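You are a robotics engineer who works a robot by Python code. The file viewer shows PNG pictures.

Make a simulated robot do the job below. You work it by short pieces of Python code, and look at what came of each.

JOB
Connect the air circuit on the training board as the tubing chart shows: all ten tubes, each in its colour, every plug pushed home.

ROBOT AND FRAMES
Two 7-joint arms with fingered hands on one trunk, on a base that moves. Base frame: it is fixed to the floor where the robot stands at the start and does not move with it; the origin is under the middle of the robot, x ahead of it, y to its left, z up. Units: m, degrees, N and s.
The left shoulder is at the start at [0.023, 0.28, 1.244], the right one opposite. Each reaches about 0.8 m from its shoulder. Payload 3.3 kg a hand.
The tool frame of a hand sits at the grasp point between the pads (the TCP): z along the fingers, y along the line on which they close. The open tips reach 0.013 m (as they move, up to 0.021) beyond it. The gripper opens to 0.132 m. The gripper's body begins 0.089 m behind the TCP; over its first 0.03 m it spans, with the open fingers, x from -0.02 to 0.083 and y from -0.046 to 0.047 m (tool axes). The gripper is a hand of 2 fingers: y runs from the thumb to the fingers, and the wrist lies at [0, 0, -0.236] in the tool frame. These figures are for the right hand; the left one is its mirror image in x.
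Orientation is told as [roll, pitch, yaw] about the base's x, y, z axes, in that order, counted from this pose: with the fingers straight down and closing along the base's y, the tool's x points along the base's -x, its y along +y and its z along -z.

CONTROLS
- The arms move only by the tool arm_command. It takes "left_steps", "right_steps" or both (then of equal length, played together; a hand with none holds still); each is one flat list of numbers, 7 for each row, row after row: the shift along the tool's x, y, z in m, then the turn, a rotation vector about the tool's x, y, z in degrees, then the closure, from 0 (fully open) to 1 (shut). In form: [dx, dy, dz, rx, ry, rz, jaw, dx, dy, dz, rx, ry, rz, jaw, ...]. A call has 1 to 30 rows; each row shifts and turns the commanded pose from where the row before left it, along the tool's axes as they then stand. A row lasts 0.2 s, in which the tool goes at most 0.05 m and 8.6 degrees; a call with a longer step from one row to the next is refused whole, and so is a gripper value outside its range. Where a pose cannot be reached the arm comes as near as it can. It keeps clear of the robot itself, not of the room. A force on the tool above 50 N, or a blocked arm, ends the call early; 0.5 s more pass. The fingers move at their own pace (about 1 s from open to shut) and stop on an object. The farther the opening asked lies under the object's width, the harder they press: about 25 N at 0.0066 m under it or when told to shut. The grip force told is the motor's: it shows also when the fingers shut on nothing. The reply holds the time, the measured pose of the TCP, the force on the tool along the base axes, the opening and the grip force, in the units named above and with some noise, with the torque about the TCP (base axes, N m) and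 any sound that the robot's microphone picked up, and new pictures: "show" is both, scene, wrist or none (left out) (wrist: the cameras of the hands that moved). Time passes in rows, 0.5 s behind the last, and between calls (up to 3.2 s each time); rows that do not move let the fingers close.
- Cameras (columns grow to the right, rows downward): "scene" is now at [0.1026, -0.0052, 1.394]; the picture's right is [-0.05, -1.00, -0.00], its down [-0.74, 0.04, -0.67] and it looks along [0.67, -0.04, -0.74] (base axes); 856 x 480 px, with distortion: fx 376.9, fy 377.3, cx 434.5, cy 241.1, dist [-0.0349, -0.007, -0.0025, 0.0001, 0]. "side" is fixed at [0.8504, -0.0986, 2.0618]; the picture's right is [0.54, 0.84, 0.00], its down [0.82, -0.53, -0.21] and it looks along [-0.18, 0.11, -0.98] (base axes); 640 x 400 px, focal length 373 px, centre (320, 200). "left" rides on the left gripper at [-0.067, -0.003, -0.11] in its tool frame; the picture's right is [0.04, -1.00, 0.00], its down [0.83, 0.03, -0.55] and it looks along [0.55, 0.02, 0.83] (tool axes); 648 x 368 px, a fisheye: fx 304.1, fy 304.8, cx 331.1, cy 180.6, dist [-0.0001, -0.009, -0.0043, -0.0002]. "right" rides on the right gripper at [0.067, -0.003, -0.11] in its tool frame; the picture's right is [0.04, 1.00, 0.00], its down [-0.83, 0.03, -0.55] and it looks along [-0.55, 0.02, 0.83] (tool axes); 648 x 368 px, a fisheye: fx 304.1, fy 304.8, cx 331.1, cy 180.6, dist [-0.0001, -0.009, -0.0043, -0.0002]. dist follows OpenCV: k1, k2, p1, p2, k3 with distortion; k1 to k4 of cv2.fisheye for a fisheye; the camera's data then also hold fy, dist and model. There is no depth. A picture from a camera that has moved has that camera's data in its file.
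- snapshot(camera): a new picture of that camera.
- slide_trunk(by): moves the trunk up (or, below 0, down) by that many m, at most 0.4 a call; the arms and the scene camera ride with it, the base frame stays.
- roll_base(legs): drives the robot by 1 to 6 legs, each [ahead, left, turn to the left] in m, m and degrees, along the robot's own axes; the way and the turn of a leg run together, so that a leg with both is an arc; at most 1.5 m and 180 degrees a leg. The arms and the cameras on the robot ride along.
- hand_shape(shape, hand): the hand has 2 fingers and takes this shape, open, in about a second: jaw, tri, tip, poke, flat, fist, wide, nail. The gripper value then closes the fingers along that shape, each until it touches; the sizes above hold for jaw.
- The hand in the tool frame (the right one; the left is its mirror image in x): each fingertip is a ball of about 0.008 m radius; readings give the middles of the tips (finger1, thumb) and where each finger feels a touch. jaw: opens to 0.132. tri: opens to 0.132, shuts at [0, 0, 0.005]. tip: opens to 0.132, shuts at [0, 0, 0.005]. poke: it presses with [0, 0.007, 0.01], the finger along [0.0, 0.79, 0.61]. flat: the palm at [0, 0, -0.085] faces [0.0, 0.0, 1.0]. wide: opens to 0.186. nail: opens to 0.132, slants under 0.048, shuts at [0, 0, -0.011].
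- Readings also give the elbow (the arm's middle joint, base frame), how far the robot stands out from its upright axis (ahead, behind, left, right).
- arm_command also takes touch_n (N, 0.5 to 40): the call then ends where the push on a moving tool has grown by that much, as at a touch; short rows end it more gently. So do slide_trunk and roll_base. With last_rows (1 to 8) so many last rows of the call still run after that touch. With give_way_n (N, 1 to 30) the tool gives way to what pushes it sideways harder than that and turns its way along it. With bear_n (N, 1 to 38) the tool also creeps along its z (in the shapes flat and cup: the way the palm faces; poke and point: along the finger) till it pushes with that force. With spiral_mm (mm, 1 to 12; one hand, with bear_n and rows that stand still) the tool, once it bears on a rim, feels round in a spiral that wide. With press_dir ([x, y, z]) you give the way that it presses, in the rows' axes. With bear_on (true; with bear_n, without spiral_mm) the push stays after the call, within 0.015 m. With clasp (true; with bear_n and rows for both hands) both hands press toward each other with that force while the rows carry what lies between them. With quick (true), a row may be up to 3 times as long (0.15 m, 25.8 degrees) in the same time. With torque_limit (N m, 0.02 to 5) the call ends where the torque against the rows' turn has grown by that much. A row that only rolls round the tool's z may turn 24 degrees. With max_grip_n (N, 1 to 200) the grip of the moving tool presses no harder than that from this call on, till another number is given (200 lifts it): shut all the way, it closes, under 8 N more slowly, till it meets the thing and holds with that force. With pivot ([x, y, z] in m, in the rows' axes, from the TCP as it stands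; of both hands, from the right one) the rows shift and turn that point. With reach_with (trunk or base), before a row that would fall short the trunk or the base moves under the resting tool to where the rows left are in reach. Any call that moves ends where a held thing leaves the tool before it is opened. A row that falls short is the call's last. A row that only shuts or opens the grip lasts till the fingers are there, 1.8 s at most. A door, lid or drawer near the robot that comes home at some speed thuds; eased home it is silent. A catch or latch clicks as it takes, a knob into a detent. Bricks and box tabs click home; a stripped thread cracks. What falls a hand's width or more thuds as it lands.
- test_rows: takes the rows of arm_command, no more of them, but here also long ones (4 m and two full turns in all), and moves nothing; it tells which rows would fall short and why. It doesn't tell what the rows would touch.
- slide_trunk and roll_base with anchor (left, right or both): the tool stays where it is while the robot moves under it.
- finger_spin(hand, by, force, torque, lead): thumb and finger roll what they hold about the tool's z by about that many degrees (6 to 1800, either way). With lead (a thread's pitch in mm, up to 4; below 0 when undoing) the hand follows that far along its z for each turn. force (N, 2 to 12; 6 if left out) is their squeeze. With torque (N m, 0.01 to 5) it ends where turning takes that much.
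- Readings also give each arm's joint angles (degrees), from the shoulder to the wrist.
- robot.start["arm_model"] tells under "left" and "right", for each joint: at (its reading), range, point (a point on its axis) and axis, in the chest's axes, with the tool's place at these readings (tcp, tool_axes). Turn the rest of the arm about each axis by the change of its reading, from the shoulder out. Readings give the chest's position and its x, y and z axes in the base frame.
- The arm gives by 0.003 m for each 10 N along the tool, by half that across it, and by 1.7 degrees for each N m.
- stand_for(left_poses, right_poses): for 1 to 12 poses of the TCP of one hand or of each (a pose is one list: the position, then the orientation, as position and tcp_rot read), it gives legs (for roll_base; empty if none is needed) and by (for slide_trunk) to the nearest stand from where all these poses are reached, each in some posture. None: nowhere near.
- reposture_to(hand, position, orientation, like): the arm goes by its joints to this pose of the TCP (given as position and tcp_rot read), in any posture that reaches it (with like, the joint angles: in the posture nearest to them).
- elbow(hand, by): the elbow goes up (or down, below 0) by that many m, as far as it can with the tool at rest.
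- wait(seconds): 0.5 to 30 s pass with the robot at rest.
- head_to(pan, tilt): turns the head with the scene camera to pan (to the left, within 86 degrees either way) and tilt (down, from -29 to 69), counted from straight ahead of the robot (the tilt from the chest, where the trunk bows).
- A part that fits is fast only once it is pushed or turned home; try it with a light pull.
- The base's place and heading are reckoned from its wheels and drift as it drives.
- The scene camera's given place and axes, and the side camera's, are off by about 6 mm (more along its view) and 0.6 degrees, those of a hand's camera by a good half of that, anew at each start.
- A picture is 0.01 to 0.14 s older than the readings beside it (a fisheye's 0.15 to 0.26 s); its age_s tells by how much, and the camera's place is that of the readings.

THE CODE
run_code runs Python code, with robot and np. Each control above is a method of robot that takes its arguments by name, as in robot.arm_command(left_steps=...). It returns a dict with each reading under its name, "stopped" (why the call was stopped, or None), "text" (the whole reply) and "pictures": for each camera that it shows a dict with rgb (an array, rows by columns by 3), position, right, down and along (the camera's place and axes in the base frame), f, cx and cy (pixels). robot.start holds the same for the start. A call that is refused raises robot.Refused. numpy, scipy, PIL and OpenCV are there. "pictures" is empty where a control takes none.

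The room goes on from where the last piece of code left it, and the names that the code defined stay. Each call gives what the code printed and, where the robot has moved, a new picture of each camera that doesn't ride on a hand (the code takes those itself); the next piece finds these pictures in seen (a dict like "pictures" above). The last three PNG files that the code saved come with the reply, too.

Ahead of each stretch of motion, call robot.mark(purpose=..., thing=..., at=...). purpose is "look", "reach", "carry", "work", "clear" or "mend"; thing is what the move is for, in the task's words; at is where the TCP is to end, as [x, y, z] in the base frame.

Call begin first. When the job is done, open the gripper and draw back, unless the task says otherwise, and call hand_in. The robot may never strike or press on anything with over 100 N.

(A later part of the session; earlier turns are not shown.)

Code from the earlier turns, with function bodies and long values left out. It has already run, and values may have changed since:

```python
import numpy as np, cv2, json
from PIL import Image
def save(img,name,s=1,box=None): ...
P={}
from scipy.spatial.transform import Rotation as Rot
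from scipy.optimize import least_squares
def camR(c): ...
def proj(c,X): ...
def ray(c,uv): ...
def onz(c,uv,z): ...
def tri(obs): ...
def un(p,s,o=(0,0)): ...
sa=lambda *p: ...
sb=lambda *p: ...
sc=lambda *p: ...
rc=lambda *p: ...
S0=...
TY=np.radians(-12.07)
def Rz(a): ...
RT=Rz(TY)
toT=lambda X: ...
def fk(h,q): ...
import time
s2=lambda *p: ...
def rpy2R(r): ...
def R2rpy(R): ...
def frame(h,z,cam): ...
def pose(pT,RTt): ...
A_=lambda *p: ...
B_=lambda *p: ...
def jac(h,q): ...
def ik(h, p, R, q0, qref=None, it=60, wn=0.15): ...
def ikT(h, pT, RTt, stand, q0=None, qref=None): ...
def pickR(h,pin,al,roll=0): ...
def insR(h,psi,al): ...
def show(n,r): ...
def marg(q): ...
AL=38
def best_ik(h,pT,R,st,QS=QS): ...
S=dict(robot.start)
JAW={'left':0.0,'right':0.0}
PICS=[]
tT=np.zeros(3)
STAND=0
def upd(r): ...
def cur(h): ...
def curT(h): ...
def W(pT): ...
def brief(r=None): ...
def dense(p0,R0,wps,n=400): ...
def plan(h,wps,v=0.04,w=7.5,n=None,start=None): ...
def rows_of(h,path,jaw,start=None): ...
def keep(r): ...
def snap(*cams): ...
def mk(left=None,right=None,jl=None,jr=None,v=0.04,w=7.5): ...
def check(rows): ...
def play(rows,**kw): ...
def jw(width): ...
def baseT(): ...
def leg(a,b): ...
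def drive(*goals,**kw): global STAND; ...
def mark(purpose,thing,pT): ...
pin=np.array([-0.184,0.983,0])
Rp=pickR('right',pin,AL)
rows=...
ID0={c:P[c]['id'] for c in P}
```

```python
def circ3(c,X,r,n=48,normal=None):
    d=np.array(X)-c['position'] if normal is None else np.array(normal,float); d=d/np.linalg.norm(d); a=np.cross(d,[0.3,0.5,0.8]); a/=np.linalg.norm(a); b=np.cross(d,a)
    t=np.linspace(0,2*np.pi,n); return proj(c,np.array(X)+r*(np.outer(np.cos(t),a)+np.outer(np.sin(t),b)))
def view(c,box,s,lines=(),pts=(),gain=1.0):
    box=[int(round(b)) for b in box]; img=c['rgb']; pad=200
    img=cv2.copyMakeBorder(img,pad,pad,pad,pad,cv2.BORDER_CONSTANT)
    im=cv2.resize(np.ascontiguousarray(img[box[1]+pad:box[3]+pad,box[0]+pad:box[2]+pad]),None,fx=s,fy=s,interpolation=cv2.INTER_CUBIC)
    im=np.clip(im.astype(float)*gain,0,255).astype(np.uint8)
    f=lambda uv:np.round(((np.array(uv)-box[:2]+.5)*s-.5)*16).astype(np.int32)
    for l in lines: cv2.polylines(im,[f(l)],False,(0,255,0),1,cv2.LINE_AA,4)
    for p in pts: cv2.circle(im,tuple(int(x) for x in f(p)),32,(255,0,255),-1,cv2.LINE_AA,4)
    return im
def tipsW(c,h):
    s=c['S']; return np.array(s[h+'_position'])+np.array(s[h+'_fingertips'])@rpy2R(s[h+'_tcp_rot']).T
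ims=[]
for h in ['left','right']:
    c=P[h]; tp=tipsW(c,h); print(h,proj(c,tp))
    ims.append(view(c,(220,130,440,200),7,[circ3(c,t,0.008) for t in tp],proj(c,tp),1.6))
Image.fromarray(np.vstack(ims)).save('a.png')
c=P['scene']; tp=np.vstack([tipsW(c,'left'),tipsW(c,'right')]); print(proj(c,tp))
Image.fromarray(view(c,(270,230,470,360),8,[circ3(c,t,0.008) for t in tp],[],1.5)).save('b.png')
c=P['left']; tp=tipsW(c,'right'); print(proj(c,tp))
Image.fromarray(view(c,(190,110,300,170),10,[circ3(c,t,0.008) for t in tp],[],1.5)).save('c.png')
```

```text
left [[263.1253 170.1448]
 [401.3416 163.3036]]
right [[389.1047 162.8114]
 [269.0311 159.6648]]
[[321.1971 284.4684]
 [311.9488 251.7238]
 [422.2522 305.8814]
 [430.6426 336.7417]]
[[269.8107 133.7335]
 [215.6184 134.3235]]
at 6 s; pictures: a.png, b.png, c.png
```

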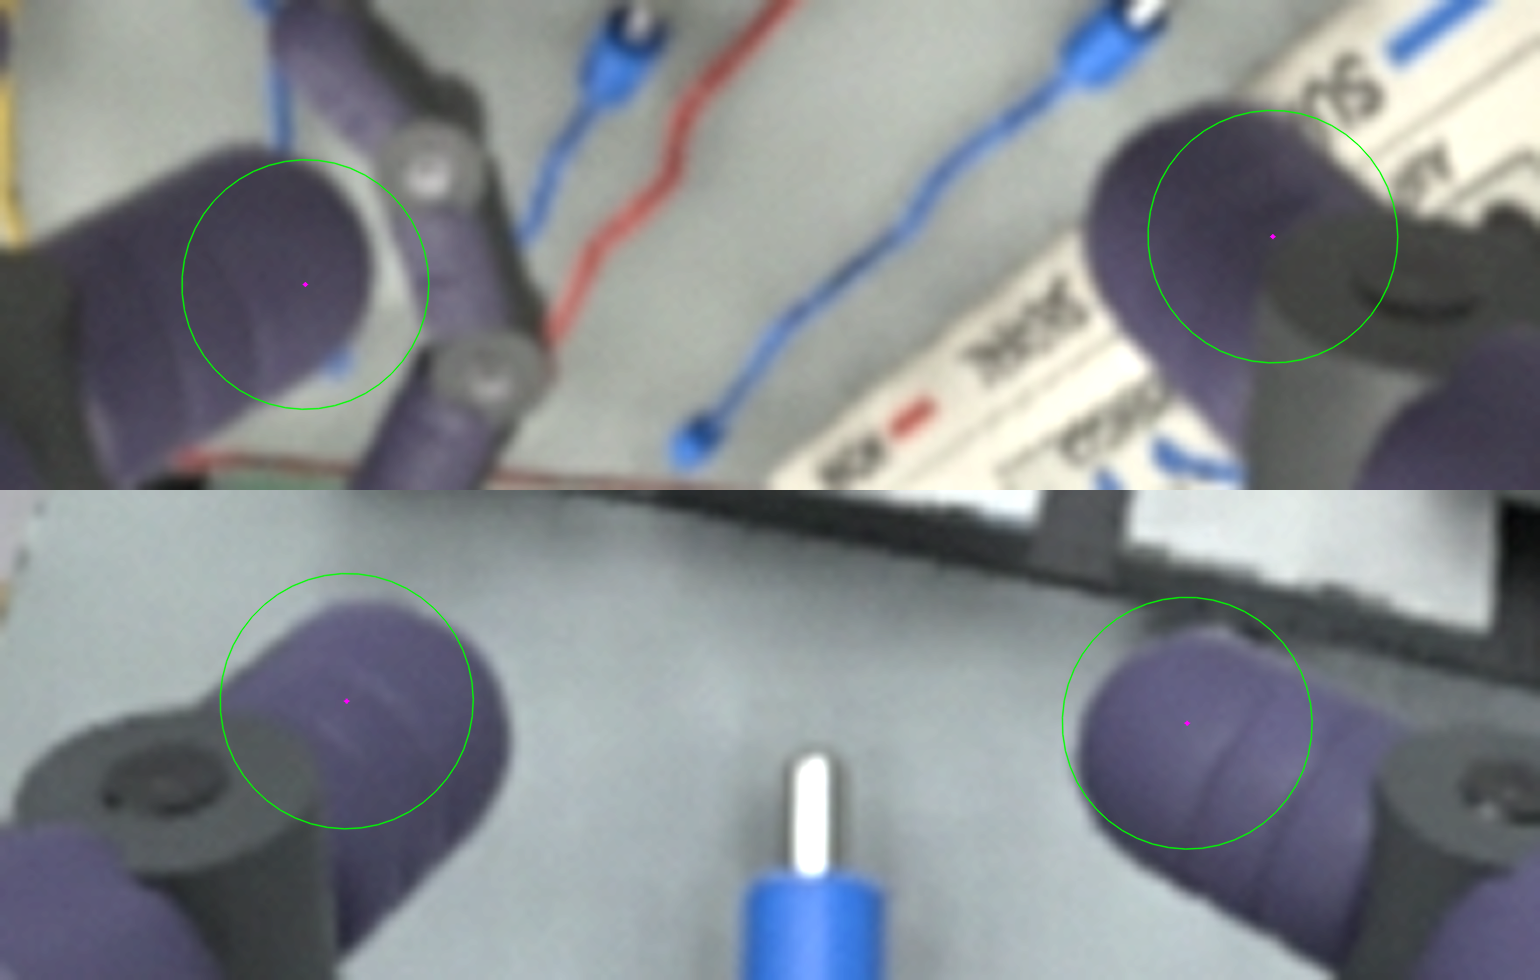

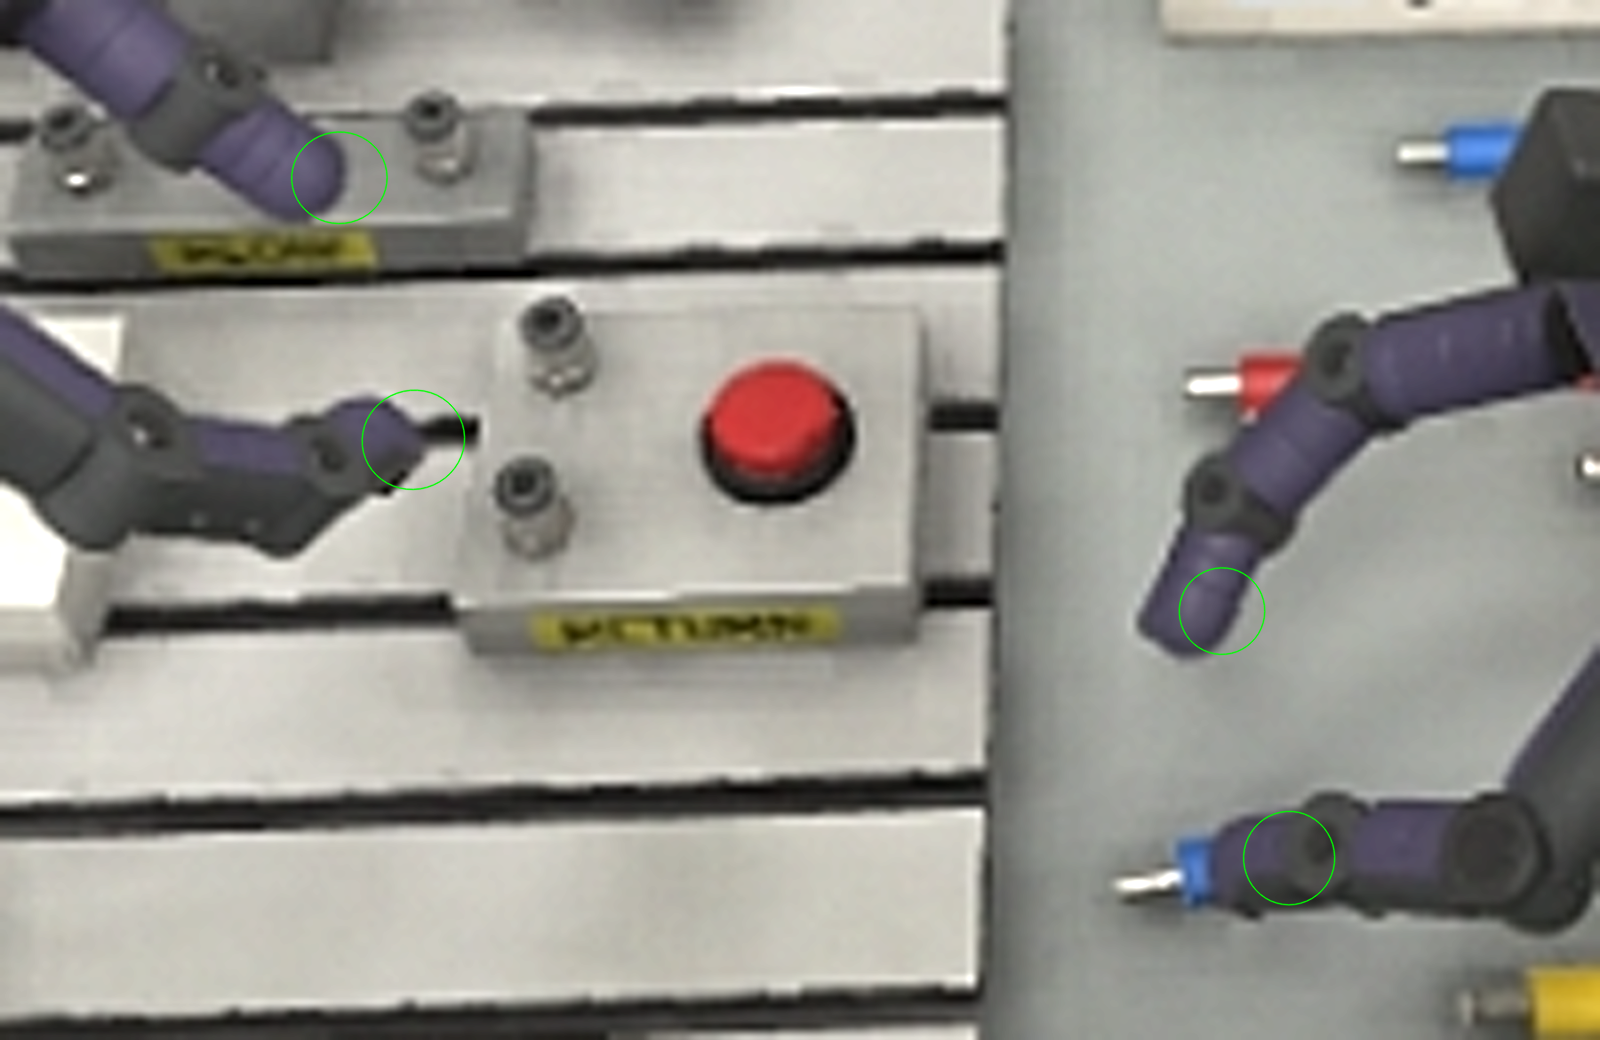

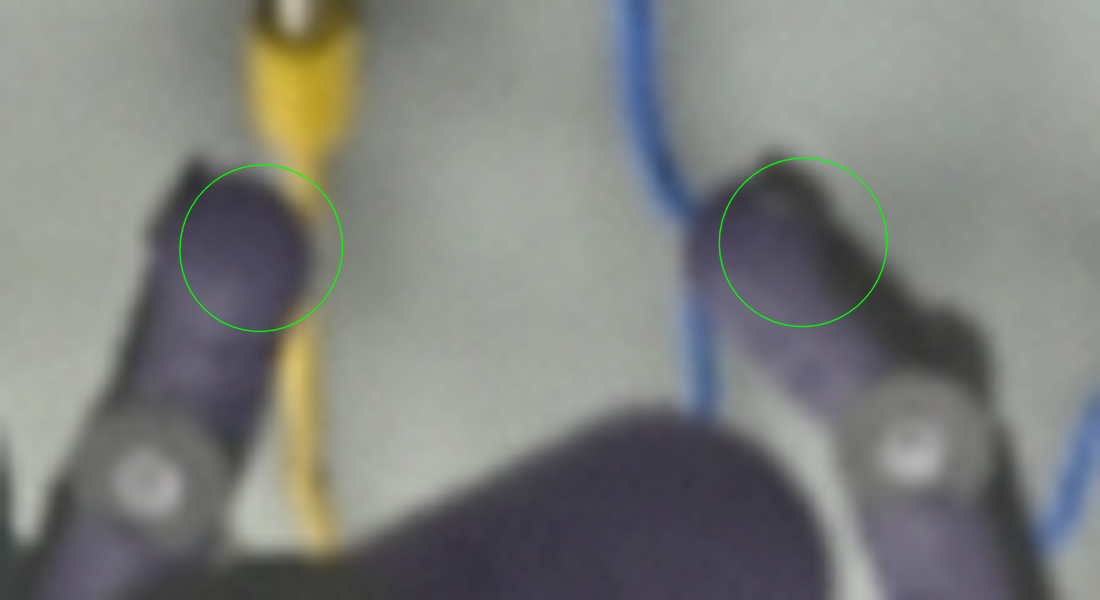

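```python
ID1={c:P[c]['id'] for c in P}; print(ID0,ID1,[(p['id'],p['cam'],p['stand']) for p in PICS])
OBS=[]; KN=[]
for k,(a,b) in S0.items():
    OBS.append((1,k,a,0.6)); OBS.append((0,k,b,0.5))
q4=lambda *p: un(p,4,(0,200))
for k,p in {'AIR':(238,556),'M1':(509,560),'M2':(684,557),'M3':(811,554),'M4':(940,549),'STb':(433,386),'STy':(482,308),'MAb':(875,370),'MAyl':(712,334),'MAyr':(1071,324),'MArl':(848,291),'MArr':(965,288),'REb':(1336,361),'REy':(1350,282),'FLo':(633,199),'FLi':(811,192),'FRi':(1109,184),'FRo':(1292,180),'CL':(541,64),'CR':(1184,43),'scr1':(1528,664),'scr2':(60,690),'scr3':(446,109),'green':(361,362),'red':(1463,323)}.items(): OBS.append((4,k,q4(*p),0.5))
OBS.append((1,'MArr',sa(582,514),0.6))
L=ID1['left']; Rr=ID1['right']; Sc=ID1['scene']
for k,p in {'REb':(1143,243),'REy':(1461,327),'red':(1146,474),'scr1':(193,308)}.items(): OBS.append((L,k,un(p,6,(170,0)),0.4))
for k,p in {'FRo':(383,289),'CR':(990,387),'scr4':(261,636)}.items(): OBS.append((L,k,un(p,6,(440,0)),0.4))
for k,p in {'REb':(1267,143),'REy':(1549,241),'red':(1422,496),'scr1':(214,607)}.items(): OBS.append((Rr,k,un(p,6,(250,0)),0.4))
OBS+=[(Rr,'scr4',un((1236,378),2),0.7),(Rr,'FRo',un((1110,85),2),0.7),(Rr,'CR',un((1192,43),2),0.7),(1,'scr4',sa(286,940),0.6)]
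for k,p in {'REb':(524,481),'REy':(550,319),'FRo':(431,111),'FRi':(65,124),'red':(776,410)}.items(): OBS.append((Sc,k,un(p,8,(270,230)),0.4))
OBS+=[(7,'scr1',un((963,199),2),0.7),(7,'scr4',un((877,489),2),0.7),(7,'REb',un((1022,349),2),0.8),(7,'green',un((1250,376),2),0.8)]
tl=tipsW(PICS[L],'left'); tr=tipsW(PICS[Rr],'right')
KN+=[(L,tl[0],un((249,270),7,(220,130)),1.0),(L,tl[1],un((1212,226),7,(220,130)),1.0),(Rr,tr[1],un((385,238),7,(220,130)),1.0),(Rr,tr[0],un((1205,262),7,(220,130)),1.0)]
KN+=[(Sc,X,un(p,8,(270,230)),0.7) for X,p in [(tl[1],(299,175)),(tl[0],(372,445)),(tr[0],(1187,613))]]
KN+=[(L,tr[0],un((765,243),10,(190,110)),1.0),(L,tr[1],un((229,250),10,(190,110)),1.0)]
CAMS=['scene','side','left','right']; MOUNT={c:np.zeros(6) for c in CAMS}; SP={0:np.array([0,0,TY])}; JIT={}
PT={k:toT(tri([(PICS[1],a),(PICS[0],b)])[0]) for k,(a,b) in S0.items()}; PT['MArr']=np.array([0.57,0.458,0.909]); PT['scr4']=np.array([0.724,0.226,0.868])
def cal(c,m=None,j=None):
    m=MOUNT[c['cam']] if m is None else m
    if j is not None: m=m+j
    R=camR(c); R2=R@Rot.from_rotvec(m[3:]).as_matrix(); d=dict(c)
    d['position']=np.array(c['position'])+R@m[:3]; d['right'],d['down'],d['along']=R2.T; return d
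def toTcam(c,sp):
    R=Rz(sp[2]); d=dict(c); d['position']=(c['position']-np.array([sp[0],sp[1],0]))@R
    for k in('right','down','along'): d[k]=c[k]@R
    return d
def CT(c,jit=False): return toTcam(cal(c,j=JIT.get(c['id']) if jit else None),SP[0 if c['cam']=='side' else c['stand']])
def BA(verbose=True):
    global RT,tT
    names=sorted({o[1] for o in OBS}); pics=sorted({o[0] for o in OBS}|{o[0] for o in KN}); sts=list(range(STAND+1))
    for s in sts:
        if s not in SP: SP[s]=SP[s-1].copy()
    x0=np.r_[np.concatenate([MOUNT[c] for c in CAMS]),np.concatenate([SP[s] for s in sts]),np.concatenate([PT[n] for n in names]),np.concatenate([JIT.get(i,np.zeros(6)) for i in pics])]
    o1=24;o2=o1+3*len(sts);o3=o2+3*len(names); ni={n:i for i,n in enumerate(names)}
    by={i:[o for o in OBS if o[0]==i] for i in pics}; kn={i:[o for o in KN if o[0]==i] for i in pics}
    grp=[['M1','M2','M3','M4'],['STb','STy','REb','REy'],['MAb','MAyl','MAyr','MArl','MArr'],['FLo','FLi','FRi','FRo'],['CL','CR'],['scr1','scr2','scr3','scr4'],['red','green']]
    def res(x,rep=False):
        M=x[:24].reshape(4,6); sp=x[o1:o2].reshape(-1,3); X=x[o2:o3].reshape(-1,3); J=x[o3:].reshape(-1,6); out=[]
        for a,i in enumerate(pics):
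            c=PICS[i]; m=M[CAMS.index(c['cam'])]; cc=cal(c,m,J[a])
            if by[i]:
                e=proj(toTcam(cc,sp[0 if c['cam']=='side' else c['stand']]),X[[ni[o[1]] for o in by[i]]])-np.array([o[2] for o in by[i]])
                if rep: print(i,c['cam'],len(e),'rms %.2f'%np.sqrt((e**2).mean()),'worst',by[i][np.abs(e).max(1).argmax()][1],np.abs(e).max().round(1),'jit',(J[a,:3]*1e3).round(1),np.degrees(J[a,3:]).round(2))
                e=(e/np.array([o[3] for o in by[i]])[:,None]).ravel(); out.append(np.sign(e)*np.sqrt(8*(np.sqrt(1+e*e/4)-1)))
            for o in kn[i]:
                own=c['cam'] in('left','right') and np.linalg.norm(o[1]-np.array(c['S'][c['cam']+'_position']))<0.09
                e=proj(cal(c,m) if own else cc,o[1])[0]-o[2]; out.append(e/o[3])
                if rep and verbose>1: print('   tip',i,e.round(1))
            out.append(J[a]/np.r_[[0.0004]*3,[0.0013]*3])
        for k,c in enumerate(CAMS): out.append(M[k]/(np.r_[0.005,0.005,0.008,[0.01]*3]*(0.6 if k>1 else 1)))
        for s in range(1,len(sts)): out.append((sp[s]-sp[s-1])/[0.008,0.008,0.012])
        g=lambda n:X[ni[n]]
        out.append(np.array([g('scr1')[0]-g('scr2')[0]+g('scr4')[0]-g('scr3')[0],g('scr1')[0]-0.4176,g('scr1')[1]-0.2262])/1e-4)
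        for G in grp:
            z=np.array([g(n)[2] for n in G]); out.append((z-z.mean())/0.0002)
        for G in [['M1','M2','M3','M4','AIR'],['FLo','FLi','FRi','FRo'],['CL','CR'],['STb','REb'],['STy','REy'],['MArl','MArr'],['MAyl','MAyr'],['scr1','scr2']]:
            z=np.array([g(n)[0] for n in G]); out.append((z-z.mean())/0.0003)
        return np.concatenate(out)
    r=least_squares(res,x0,x_scale=0.001,method='lm',max_nfev=20*len(x0)); x=r.x
    for k,c in enumerate(CAMS): MOUNT[c]=x[6*k:6*k+6]
    for s in sts: SP[s]=x[o1+3*s:o1+3*s+3]
    for n in names: PT[n]=x[o2+3*ni[n]:o2+3*ni[n]+3]
    for a,i in enumerate(pics): JIT[i]=x[o3+6*a:o3+6*a+6]
    RT=Rz(SP[STAND][2]); tT=np.array([SP[STAND][0],SP[STAND][1],0])
    if verbose:
        res(x,True)
        for c in CAMS: print(c,(MOUNT[c][:3]*1e3).round(1),np.degrees(MOUNT[c][3:]).round(2))
        for s in sts: print('stand',s,SP[s][:2],np.degrees(SP[s][2]).round(2))
t0=time.time(); BA(2); print(time.time()-t0)
for k in PT: print(k,PT[k])
```

```text
{'scene': 4, 'side': 5, 'left': 6, 'right': 7} {'scene': 8, 'side': 9, 'left': 10, 'right': 11} [(0, 'scene', 0), (1, 'side', 0), (2, 'left', 0), (3, 'right', 0), (4, 'scene', 1), (5, 'side', 1), (6, 'left', 1), (7, 'right', 1), (8, 'scene', 1), (9, 'side', 1), (10, 'left', 1), (11, 'right', 1)]
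0 scene 24 rms 0.25 worst STb 0.7 jit [ 0. -0. -0.] [ 0.01 -0.02  0.01]
1 side 26 rms 0.36 worst AIR 2.0 jit [ 0. -0. -0.] [-0. -0.  0.]
4 scene 25 rms 0.24 worst red 0.7 jit [ 0.1 -0.   0. ] [ 0.01  0.01 -0.01]
7 right 4 rms 0.56 worst REb 1.0 jit [-0.   0.2  0.1] [-0.05 -0.03  0.03]
8 scene 5 rms 0.16 worst red 0.3 jit [-0.  0.  0.] [-0.03  0.01 -0.  ]
   tip 8 [-0.2 -0. ]
   tip 8 [-0.4 -0.6]
   tip 8 [-0.  -0.1]
10 left 7 rms 0.21 worst scr4 0.4 jit [-0.1 -0.3 -0.1] [ 0.02 -0.02  0.01]
   tip 10 [0.8 0.8]
   tip 10 [-0.3  0. ]
   tip 10 [ 0.7 -0.3]
   tip 10 [ 0.7 -0.2]
11 right 7 rms 0.49 worst CR 1.0 jit [ 0.2 -0.1 -0.2] [ 0.04  0.06 -0.02]
   tip 11 [0.1 0.1]
   tip 11 [-0.9 -0.5]
scene [ 4.7 -2.7  3.7] [-0.26  0.13 -0.18]
side [ 0.1 -0.2 -5.4] [-0.09 -0.01  0.23]
left [ 4.   0.5 -1.6] [-0.09 -0.1   0.05]
right [-2.1 -1.5 -4.6] [-0.    0.15  0.13]
stand 0 [ 0.0019 -0.0026] -12.2
stand 1 [ 0.0009 -0.0047] -12.05
8.866578102111816
AIR [0.4525 0.6984 0.9065]
M1 [0.4526 0.5973 0.9009]
M2 [0.4526 0.5314 0.9009]
M3 [0.4526 0.4839 0.9009]
M4 [0.4527 0.4367 0.9009]
STb [0.5295 0.6659 0.9012]
STy [0.5697 0.6658 0.9012]
MAb [0.5298 0.4845 0.9047]
MAyl [0.5498 0.5576 0.9047]
MAyr [0.5498 0.4115 0.9047]
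MArl [0.5698 0.5087 0.9047]
REb [0.5295 0.3029 0.9012]
REy [0.5698 0.303  0.9012]
FLo [0.6323 0.6309 0.8969]
FLi [0.6323 0.5502 0.8969]
FRi [0.6323 0.4179 0.8969]
FRo [0.6322 0.3372 0.8968]
CL [0.6991 0.6925 0.9183]
CR [0.6992 0.3917 0.9183]
scr1 [0.4176 0.2262 0.8642]
scr2 [0.4176 0.7883 0.8642]
scr3 [0.7254 0.7873 0.8642]
green [0.5481 0.7112 0.8954]
red [0.5494 0.2563 0.8954]
MArr [0.5698 0.4601 0.9047]
scr4 [0.7254 0.2263 0.8642]
at 6 s; pictures: none, as the robot has not moved
```

```python
PR,PL,NR,NL=0.006,0.024,0.0029,0.012
def cmask(rgb,col):
    f=rgb.astype(float); R,G,B=f[...,0],f[...,1],f[...,2]; s=f.sum(-1)/3+12
    if col=='blue': x=np.minimum(B-R,2.6*(G-R)+12)/s; lo,hi=0.18,0.80
    elif col=='red': x=(R-np.maximum(G,B))/s; lo,hi=0.12,0.80
    else: x=(np.minimum(R,G)-B)/s; lo,hi=0.15,0.75
    return np.clip((x-lo)/(hi-lo),0,1)
def fmask(rgb):
    f=rgb.astype(float); R,G,B=f[...,0],f[...,1],f[...,2]; s=f.sum(-1)/3+12
    return ((B-G)/s>0.13)&((R-G)/s>0.0)&((B-R)/s>0.05)
def hull(c,X,a,r,s0,s1):
    p=np.vstack([circ3(c,X+a*s0,r,25,a)[:-1],circ3(c,X+a*s1,r,25,a)[:-1]])
    i=cv2.convexHull(p.astype(np.float32),returnPoints=False).ravel(); return p[i]
def sdist(poly,G):
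    e=np.roll(poly,-1,0)-poly; n=np.stack([e[:,1],-e[:,0]],1); n/=np.linalg.norm(n,axis=1)[:,None]+1e-9
    if ((poly.mean(0)-poly)*n).sum(1).mean()>0: n=-n
    return (G@n.T-(poly*n).sum(1)).max(1)
def perp(a):
    b=np.cross(a,[0,0,1.]) if abs(a[2])<0.9 else np.cross(a,[0,1.,0]); b/=np.linalg.norm(b); return b,np.cross(a,b)
def fitplug(cams,col,X0,a0,prior=None,free_dim=False,rounds=((3.0,9),(1.0,4),(0.7,3))):
    X=np.array(X0,float); a=np.array(a0,float); a/=np.linalg.norm(a); dim=np.array([PR,PL])
    for sg,mg in rounds:
        data=[]
        for c in cams:
            h=hull(c,X,a,PR,-PL/2,PL/2); lo=np.maximum(np.floor(h.min(0)-mg-1),0).astype(int); hi=np.minimum(np.ceil(h.max(0)+mg+2),c['rgb'].shape[1::-1]).astype(int)
            if (hi-lo<3).any(): continue
            m=cmask(c['rgb'],col).astype(np.float32); fm=cv2.dilate(fmask(c['rgb']).astype(np.uint8)*(m<0.3),np.ones((3,3),np.uint8))
            if sg>1: m=cv2.GaussianBlur(m,(0,0),sg*0.7)
            xx,yy=np.meshgrid(np.arange(lo[0],hi[0]),np.arange(lo[1],hi[1])); G=np.stack([xx.ravel(),yy.ravel()],1).astype(float)
            ok=(sdist(h,G)<mg)&(fm[yy,xx].ravel()==0)
            if sg<=1: ok&=~((sdist(hull(c,X,a,0.0032,-0.04,-PL/2),G)<1)&(sdist(h,G)>-1.5))&(sdist(hull(c,X,a,NR,PL/2,PL/2+NL),G)>1.0)
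            data.append((c,G[ok],m[yy,xx].ravel()[ok]))
        b1,b2=perp(a)
        def unp(x):
            aa=a+b1*x[3]*40+b2*x[4]*40; return X+x[:3],aa/np.linalg.norm(aa),dim+(x[5:7] if free_dim else 0)
        def res(x):
            XX,aa,dd=unp(x); out=[]
            for c,G,m in data:
                d=sdist(hull(c,XX,aa,dd[0],-dd[1]/2,dd[1]/2),G); out.append((1/(1+np.exp(np.clip(d/(0.55*sg),-30,30)))-m)/(1.0*sg))
            out.append(x/0.05)
            if prior: out.append(np.atleast_1d(prior(XX,aa)))
            return np.concatenate(out)
        r=least_squares(res,np.zeros(7),x_scale=1e-3,diff_step=None,jac='2-point',max_nfev=40,loss='soft_l1',f_scale=1.0); X,a,dim=unp(r.x)
    return (X,a,dim) if free_dim else (X,a)
def pluglines(c,X,a):
    h=hull(c,X,a,PR,-PL/2,PL/2); n=hull(c,X,a,NR,PL/2,PL/2+NL); return [np.vstack([h,h[:1]]),np.vstack([n,n[:1]])]
def panel(cams,plugs,ctr,size=0.045,px=420,extra=None,gain=1.35):
    ims=[]
    for c in cams:
        uv=proj(c,ctr)[0]; rad=max(10,size*c['f']/np.linalg.norm(np.array(ctr)-c['position'])); rad=int(rad); s=px/(2*rad)
        uv=np.clip(np.round(uv),[-60,-60],[c['rgb'].shape[1]+60,c['rgb'].shape[0]+60]); rad=min(rad,135); s=px/(2*rad)
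        L=[l for X,a in plugs for l in pluglines(c,X,a)]+(extra(c) if extra else [])
        im=view(c,(uv[0]-rad,uv[1]-rad,uv[0]+rad,uv[1]+rad),s,L,gain=gain); im=cv2.resize(im,(px,px))
        if c['cam'] in('left','right') and c['down'][2]>0: im=np.ascontiguousarray(im[::-1,::-1])
        cv2.putText(im,c['cam'],(5,18),0,0.6,(255,255,0),1); ims.append(im)
    return np.hstack(ims)
def out(im,name='a.png'): Image.fromarray(np.vstack(im) if isinstance(im,list) else im).save(name)
cams=[CT(P['right'],1),CT(P['left'],1)]
X,a,dim=fitplug(cams,'blue',(0.466,0.164,0.856),pin,prior=lambda X,a:[a[2]/0.01],free_dim=True); print(X,a,dim)
print(fitplug([CT(P['right'],1),CT(P['scene'],1),CT(PICS[7],1),CT(P['side'])],'yellow',(0.435,0.097,0.856),(0,1,0),prior=lambda X,a:[a[2]/0.01],free_dim=True))
print(fitplug([CT(P['right'],1),CT(P['left'],1),CT(PICS[7],1),CT(PICS[4],1)],'blue',(0.647,0.097,0.856),(0,1,0),prior=lambda X,a:[a[2]/0.01],free_dim=True))
out(panel(cams+[CT(PICS[4])],[(X,a)],X,0.03,500))
print(curT('right'))
```

```text
[0.4658 0.1634 0.858 ] [-0.1813  0.9834  0.0008] [0.0063 0.0231]
(array([0.4335, 0.0974, 0.8546]), array([0.0007, 1.    , 0.0008]), array([0.0063, 0.0233]))
(array([0.6458, 0.0982, 0.8594]), array([-0.0329,  0.9994,  0.0064]), array([0.0065, 0.0227]))
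(array([0.4624, 0.1638, 0.9168]), array([[-0.1095,  0.9836, -0.1433],
       [ 0.6114,  0.1803,  0.7705],
       [ 0.7837, -0.0033, -0.6211]]))
at 6 s; pictures: a.png
```

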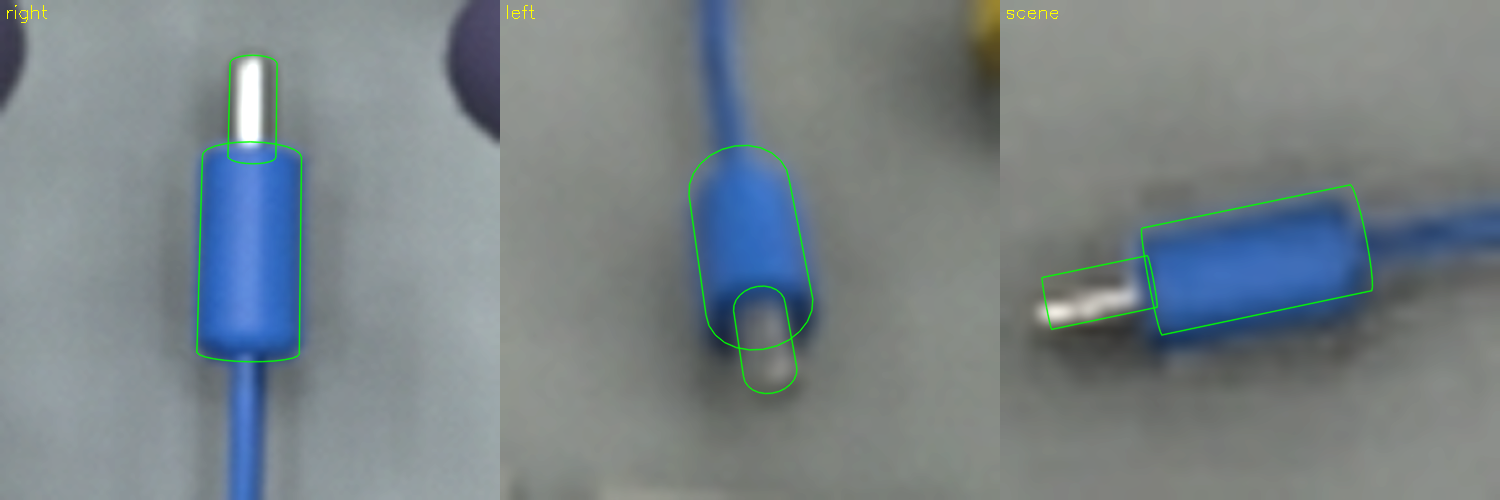

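```python
PL=0.023
TIP=np.array([0,-0.0005,0.0055])
Xp=np.array([0.4658,0.1640,0.856]); ap=np.array([-0.18,0.9837,0]); Rp=pickR('right',ap,AL)
def at(X,R): return np.array(X)-R@TIP
mark('reach','blue plug',at(Xp+[0,0,0.002],Rp))
r=play(mk(right=[(at(Xp+[0,0,0.011],Rp),Rp)],jr=[jw(0.034),jw(0.026)],v=0.025)); brief()
r=play(mk(right=[(at(Xp+[0,0,-0.002],Rp),Rp)],v=0.003),touch_n=2.5); brief(); print(r['text'][:300])
p,R=curT('right'); print('balls',p+np.array(S['right_fingertips'])@R.T)
snap('left','right')
cams=[CT(P['right']),CT(P['left'])]
out(panel(cams,[(Xp,ap)],Xp,0.04,700))
```

```text
t 7.4 stopped: None
left T [0.499  0.3161 1.    ] z [ 0.21 -0.59 -0.78] F [-0.2, 0.2, 0.1] w 0.0445 g 0.0 q [ 93  49 -93 112 -50   5  -5]
right T [0.466  0.16   0.8697] z [-0.14  0.78 -0.61] F [0.4, 0.4, -1.0] w 0.0242 g 0.1 q [  74   25 -103   78  -30   26  138]
STOP stopped in row 6 (right hand): the force on the tool changed by as much as was asked; the commanded pose now lies on the row's line, as far along as the tool got
t 9.2 stopped: stopped in row 6 (right hand): the force on the tool changed by as much as was asked; the commanded pose now lies on the row's line, as far along as the tool got
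left T [0.4991 0.316  0.9999] z [ 0.21 -0.59 -0.78] F [-0.3, -0.3, 0.7] w 0.0445 g 0.1 q [ 93  49 -93 112 -50   5  -5]
right T [0.4689 0.1591 0.8617] z [-0.14  0.78 -0.61] F [-0.9, 0.2, 0.4] w 0.0268 g 0.0 q [  72   24 -103   76  -30   27  137]
time: 9.2
left_position: [0.555, 0.2002, 0.9999]
left_tcp_rot: [0.3, 38.4, 98.0]
left_contact_force: [-0.3, -0.3, 0.7]
left_torque: [0.05, 0.0, 0.0]
left_grip_width: 0.0445
left_finger_force: 0.1
left_shape: jaw
left_fingertips: [[0.0005, 0.0303, 0.005], [-0.0005, -0.0315, 0.0051]]
left_joint angles
balls [[0.489  0.1658 0.858 ]
 [0.4463 0.1592 0.8589]]
at 9 s; pictures: scene, side, a.png
```

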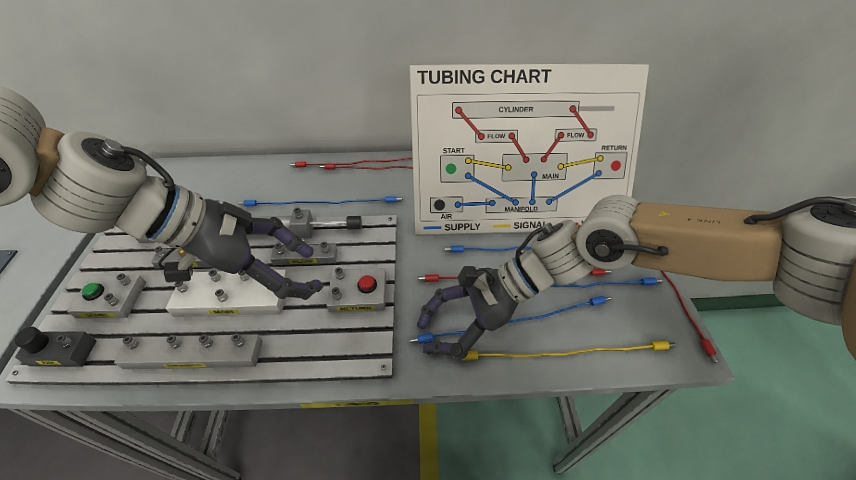

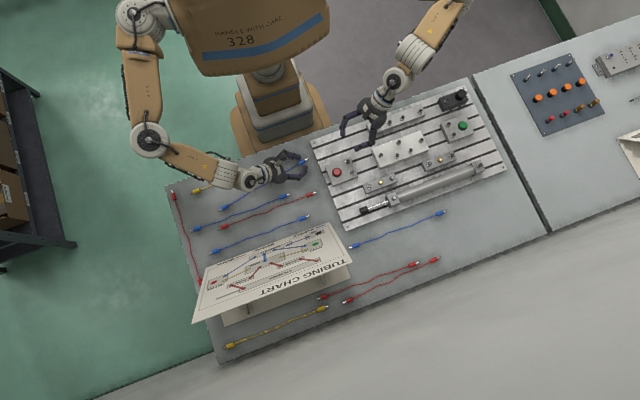

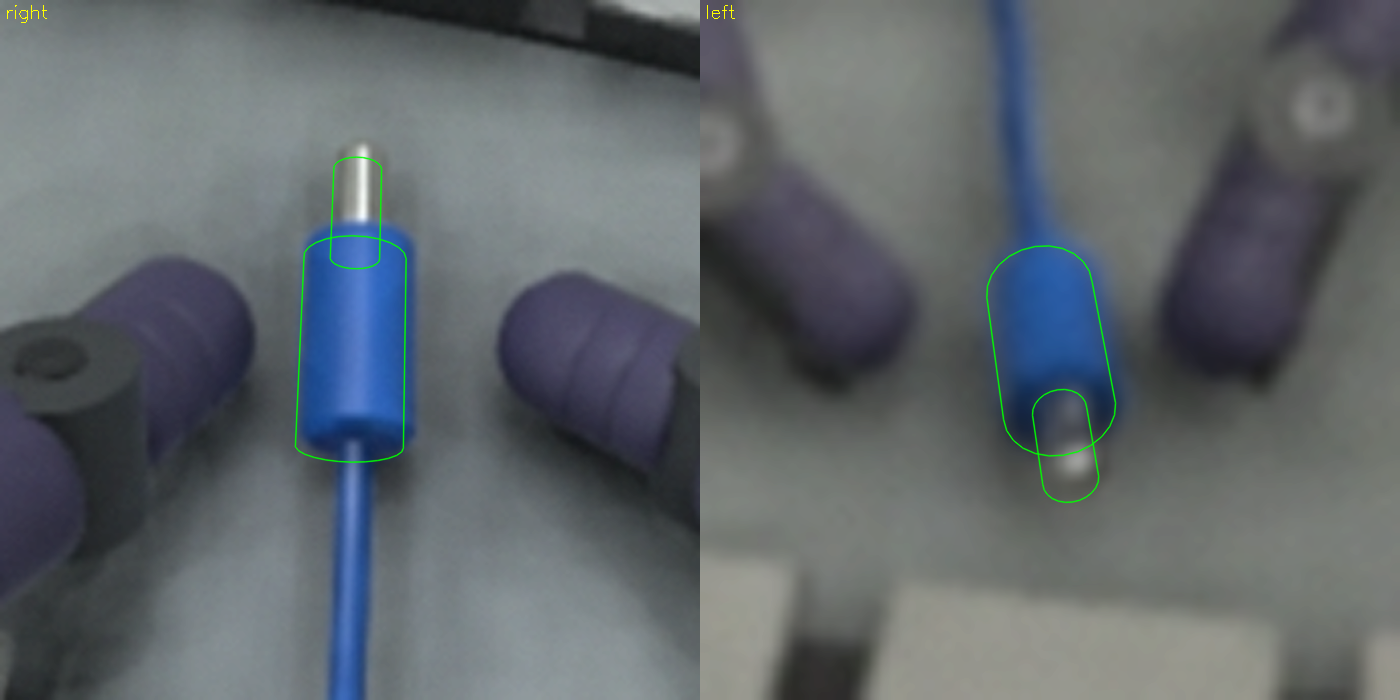

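```python
def grip(h,j,n=1,**kw):
    r=upd(robot.arm_command(**{h+'_steps':[0,0,0,0,0,0,float(j)]*n},**kw)); JAW[h]=float(j); return r
r=grip('right',1.0,max_grip_n=22); print(r['text'][r['text'].find('right_position'):])
snap('left','right'); im1=panel([CT(P['right']),CT(P['left'])],[],Xp,0.04,600)
p,R=curT('right')
mark('carry','blue tube',p+[0,-0.01,0.06])
r=play(mk(right=[(p+[0.002,-0.012,0.06],R)],v=0.02)); brief(); print(S['right_fingertips'])
snap('left','right','scene')
p,R=curT('right')
out([im1,panel([CT(P['right']),CT(P['left'])],[],p,0.04,600)])
```

```text
right_position: [0.4919, 0.0536, 0.8629]
right_tcp_rot: [0.3, 52.2, -91.5]
right_contact_force: [1.1, 0.1, 2.0]
right_mean force: [-0.05, 0.04, 0.71]
right_torque: [0.01, -0.02, 0.0]
right_grip_width: 0.0092
right_finger_force: 21.9
right_shape: jaw
right_fingertips: [[-0.0003, 0.0095, 0.0044], [0.0, -0.0112, 0.0033]]
right_touch: [[-0.0007, 0.0056, 0.0049], [-0.0022, -0.0059, 0.0058]]
right_joint angles: [72.5, 24.2, -103.0, 76.6, -29.7, 26.8, 136.9]
right_elbow: [0.312, -0.2759, 1.1519]
right joints allow a turn about the tool's z of: [70.0, -340.0]
trunk travel left (down, up): [-0.525, 0.236]
robot x, y, heading: [0.1115, 0.1496, -12.0]
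stands out: [0.483, 0.308, 0.544, 0.445]
chest position: [0.1197, 0.1483, 1.2431]
chest axes: [[0.9788, -0.204, -0.0186], [0.2041, 0.979, -0.0007], [0.0184, -0.0032, 0.9998]]
head pan, tilt: [-3.0, 47.4]
t 12.7 stopped: None
left T [0.499 0.316 1.   ] z [ 0.21 -0.59 -0.78] F [0.0, 0.3, 0.2] w 0.0445 g 0.1 q [ 93  49 -93 112 -50   5  -5]
right T [0.4706 0.1483 0.9223] z [-0.14  0.78 -0.62] F [-0.7, -0.3, -0.1] w 0.0091 g 21.9 q [ 78  30 -99  86 -35  26 141]
[[-0.0003, 0.0095, 0.0044], [0.0, -0.0112, 0.0033]]
at 13 s; pictures: scene, side, a.png
```

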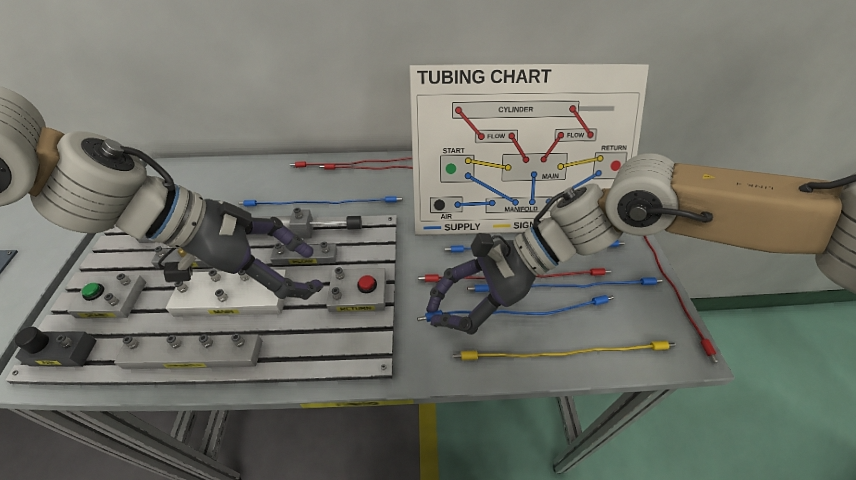

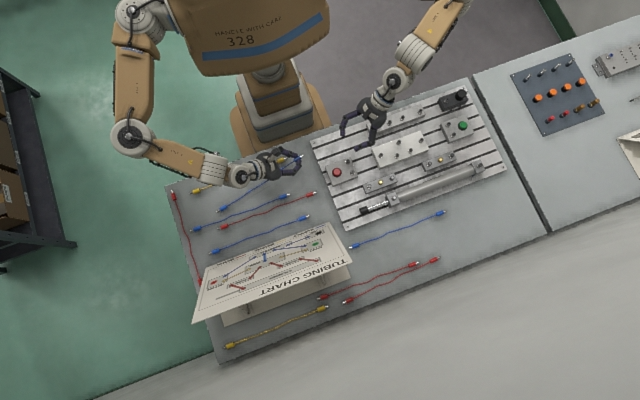

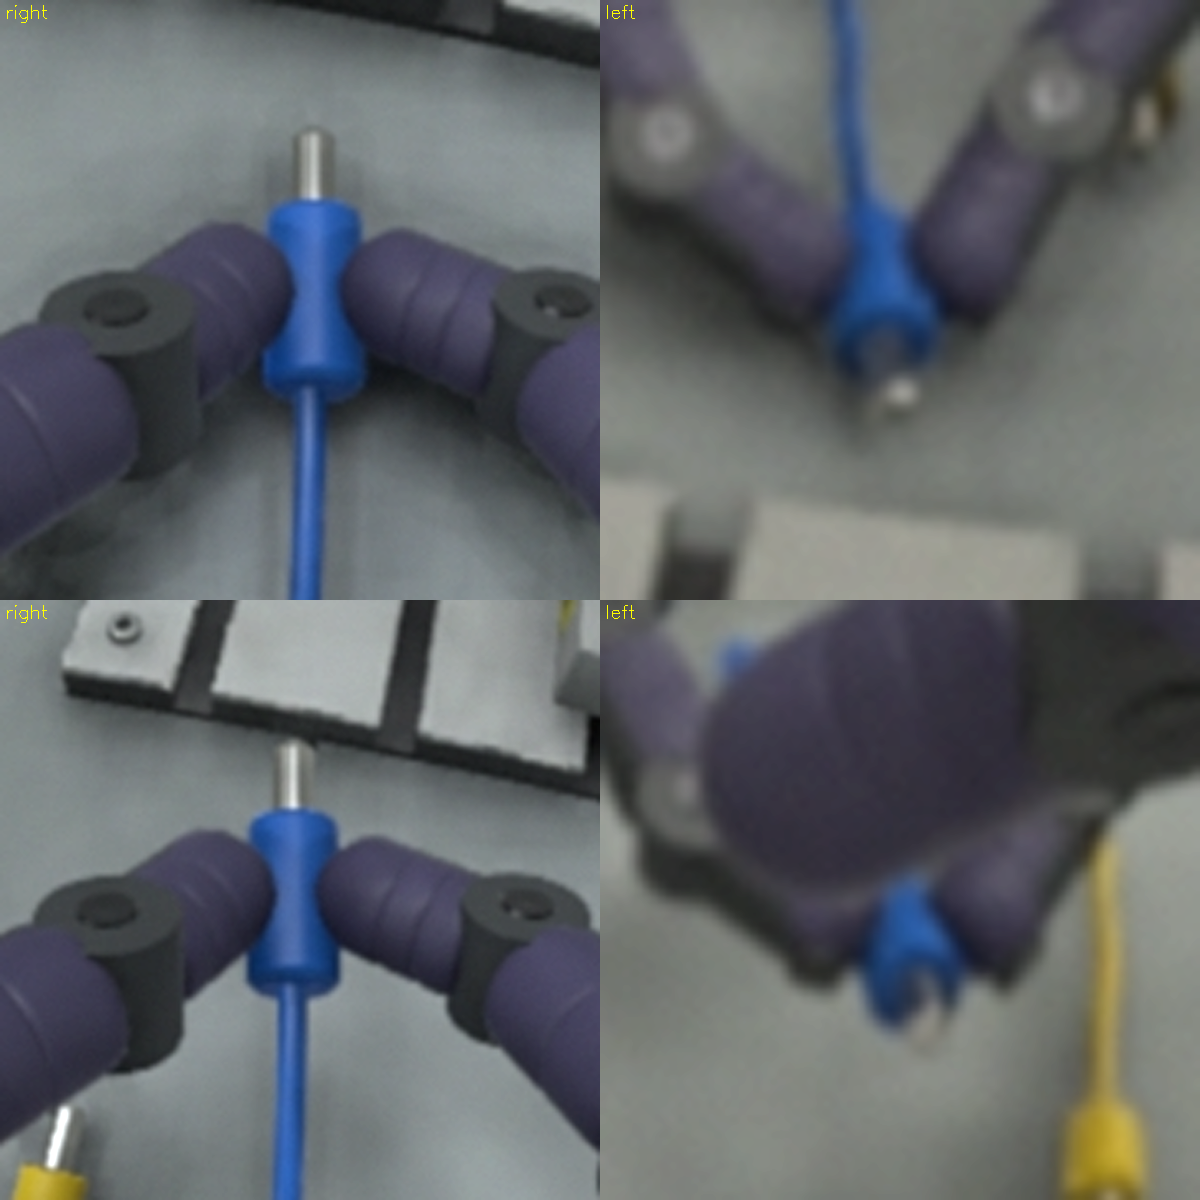

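```python
R1_=Rz(np.radians(15))@frame('right',ap*np.sin(np.radians(15))+np.array([0,0,-np.cos(np.radians(15))]),ap)
rows=mk(right=[((0.47,0.03,1.09),R1_)],v=0.035); check(rows)
mark('carry','blue tube',(0.47,0.03,1.09))
r=play(rows); brief(); print(S.get('right_touch'))
snap('left','right','scene','side')
save(P['scene'],'a.png',3,(300,100,760,420)); save(P['left'],'b.png',2); save(P['right'],'c.png',2)
```

```text
8 rows: every row is in reach
right fingertips at the last pose, as now bent (base frame): [[0.477, -0.071, 1.086], [0.457, -0.075, 1.086]]
t 14.8 stopped: None
left T [0.4989 0.3162 0.9999] z [ 0.21 -0.59 -0.78] F [0.1, 0.4, 0.6] w 0.0445 g 0.0 q [ 92  49 -93 112 -50   5  -5]
right T [0.4726 0.0286 1.0909] z [-0.11  0.24 -0.97] F [0.2, 0.2, 1.1] w 0.0089 g 22.1 q [ 123   22 -109   91  -71   40  138]
[[-0.0003, 0.005, 0.0052], [-0.0023, -0.0055, 0.005]]
at 15 s; pictures: scene, side, a.png, b.png, c.png
```

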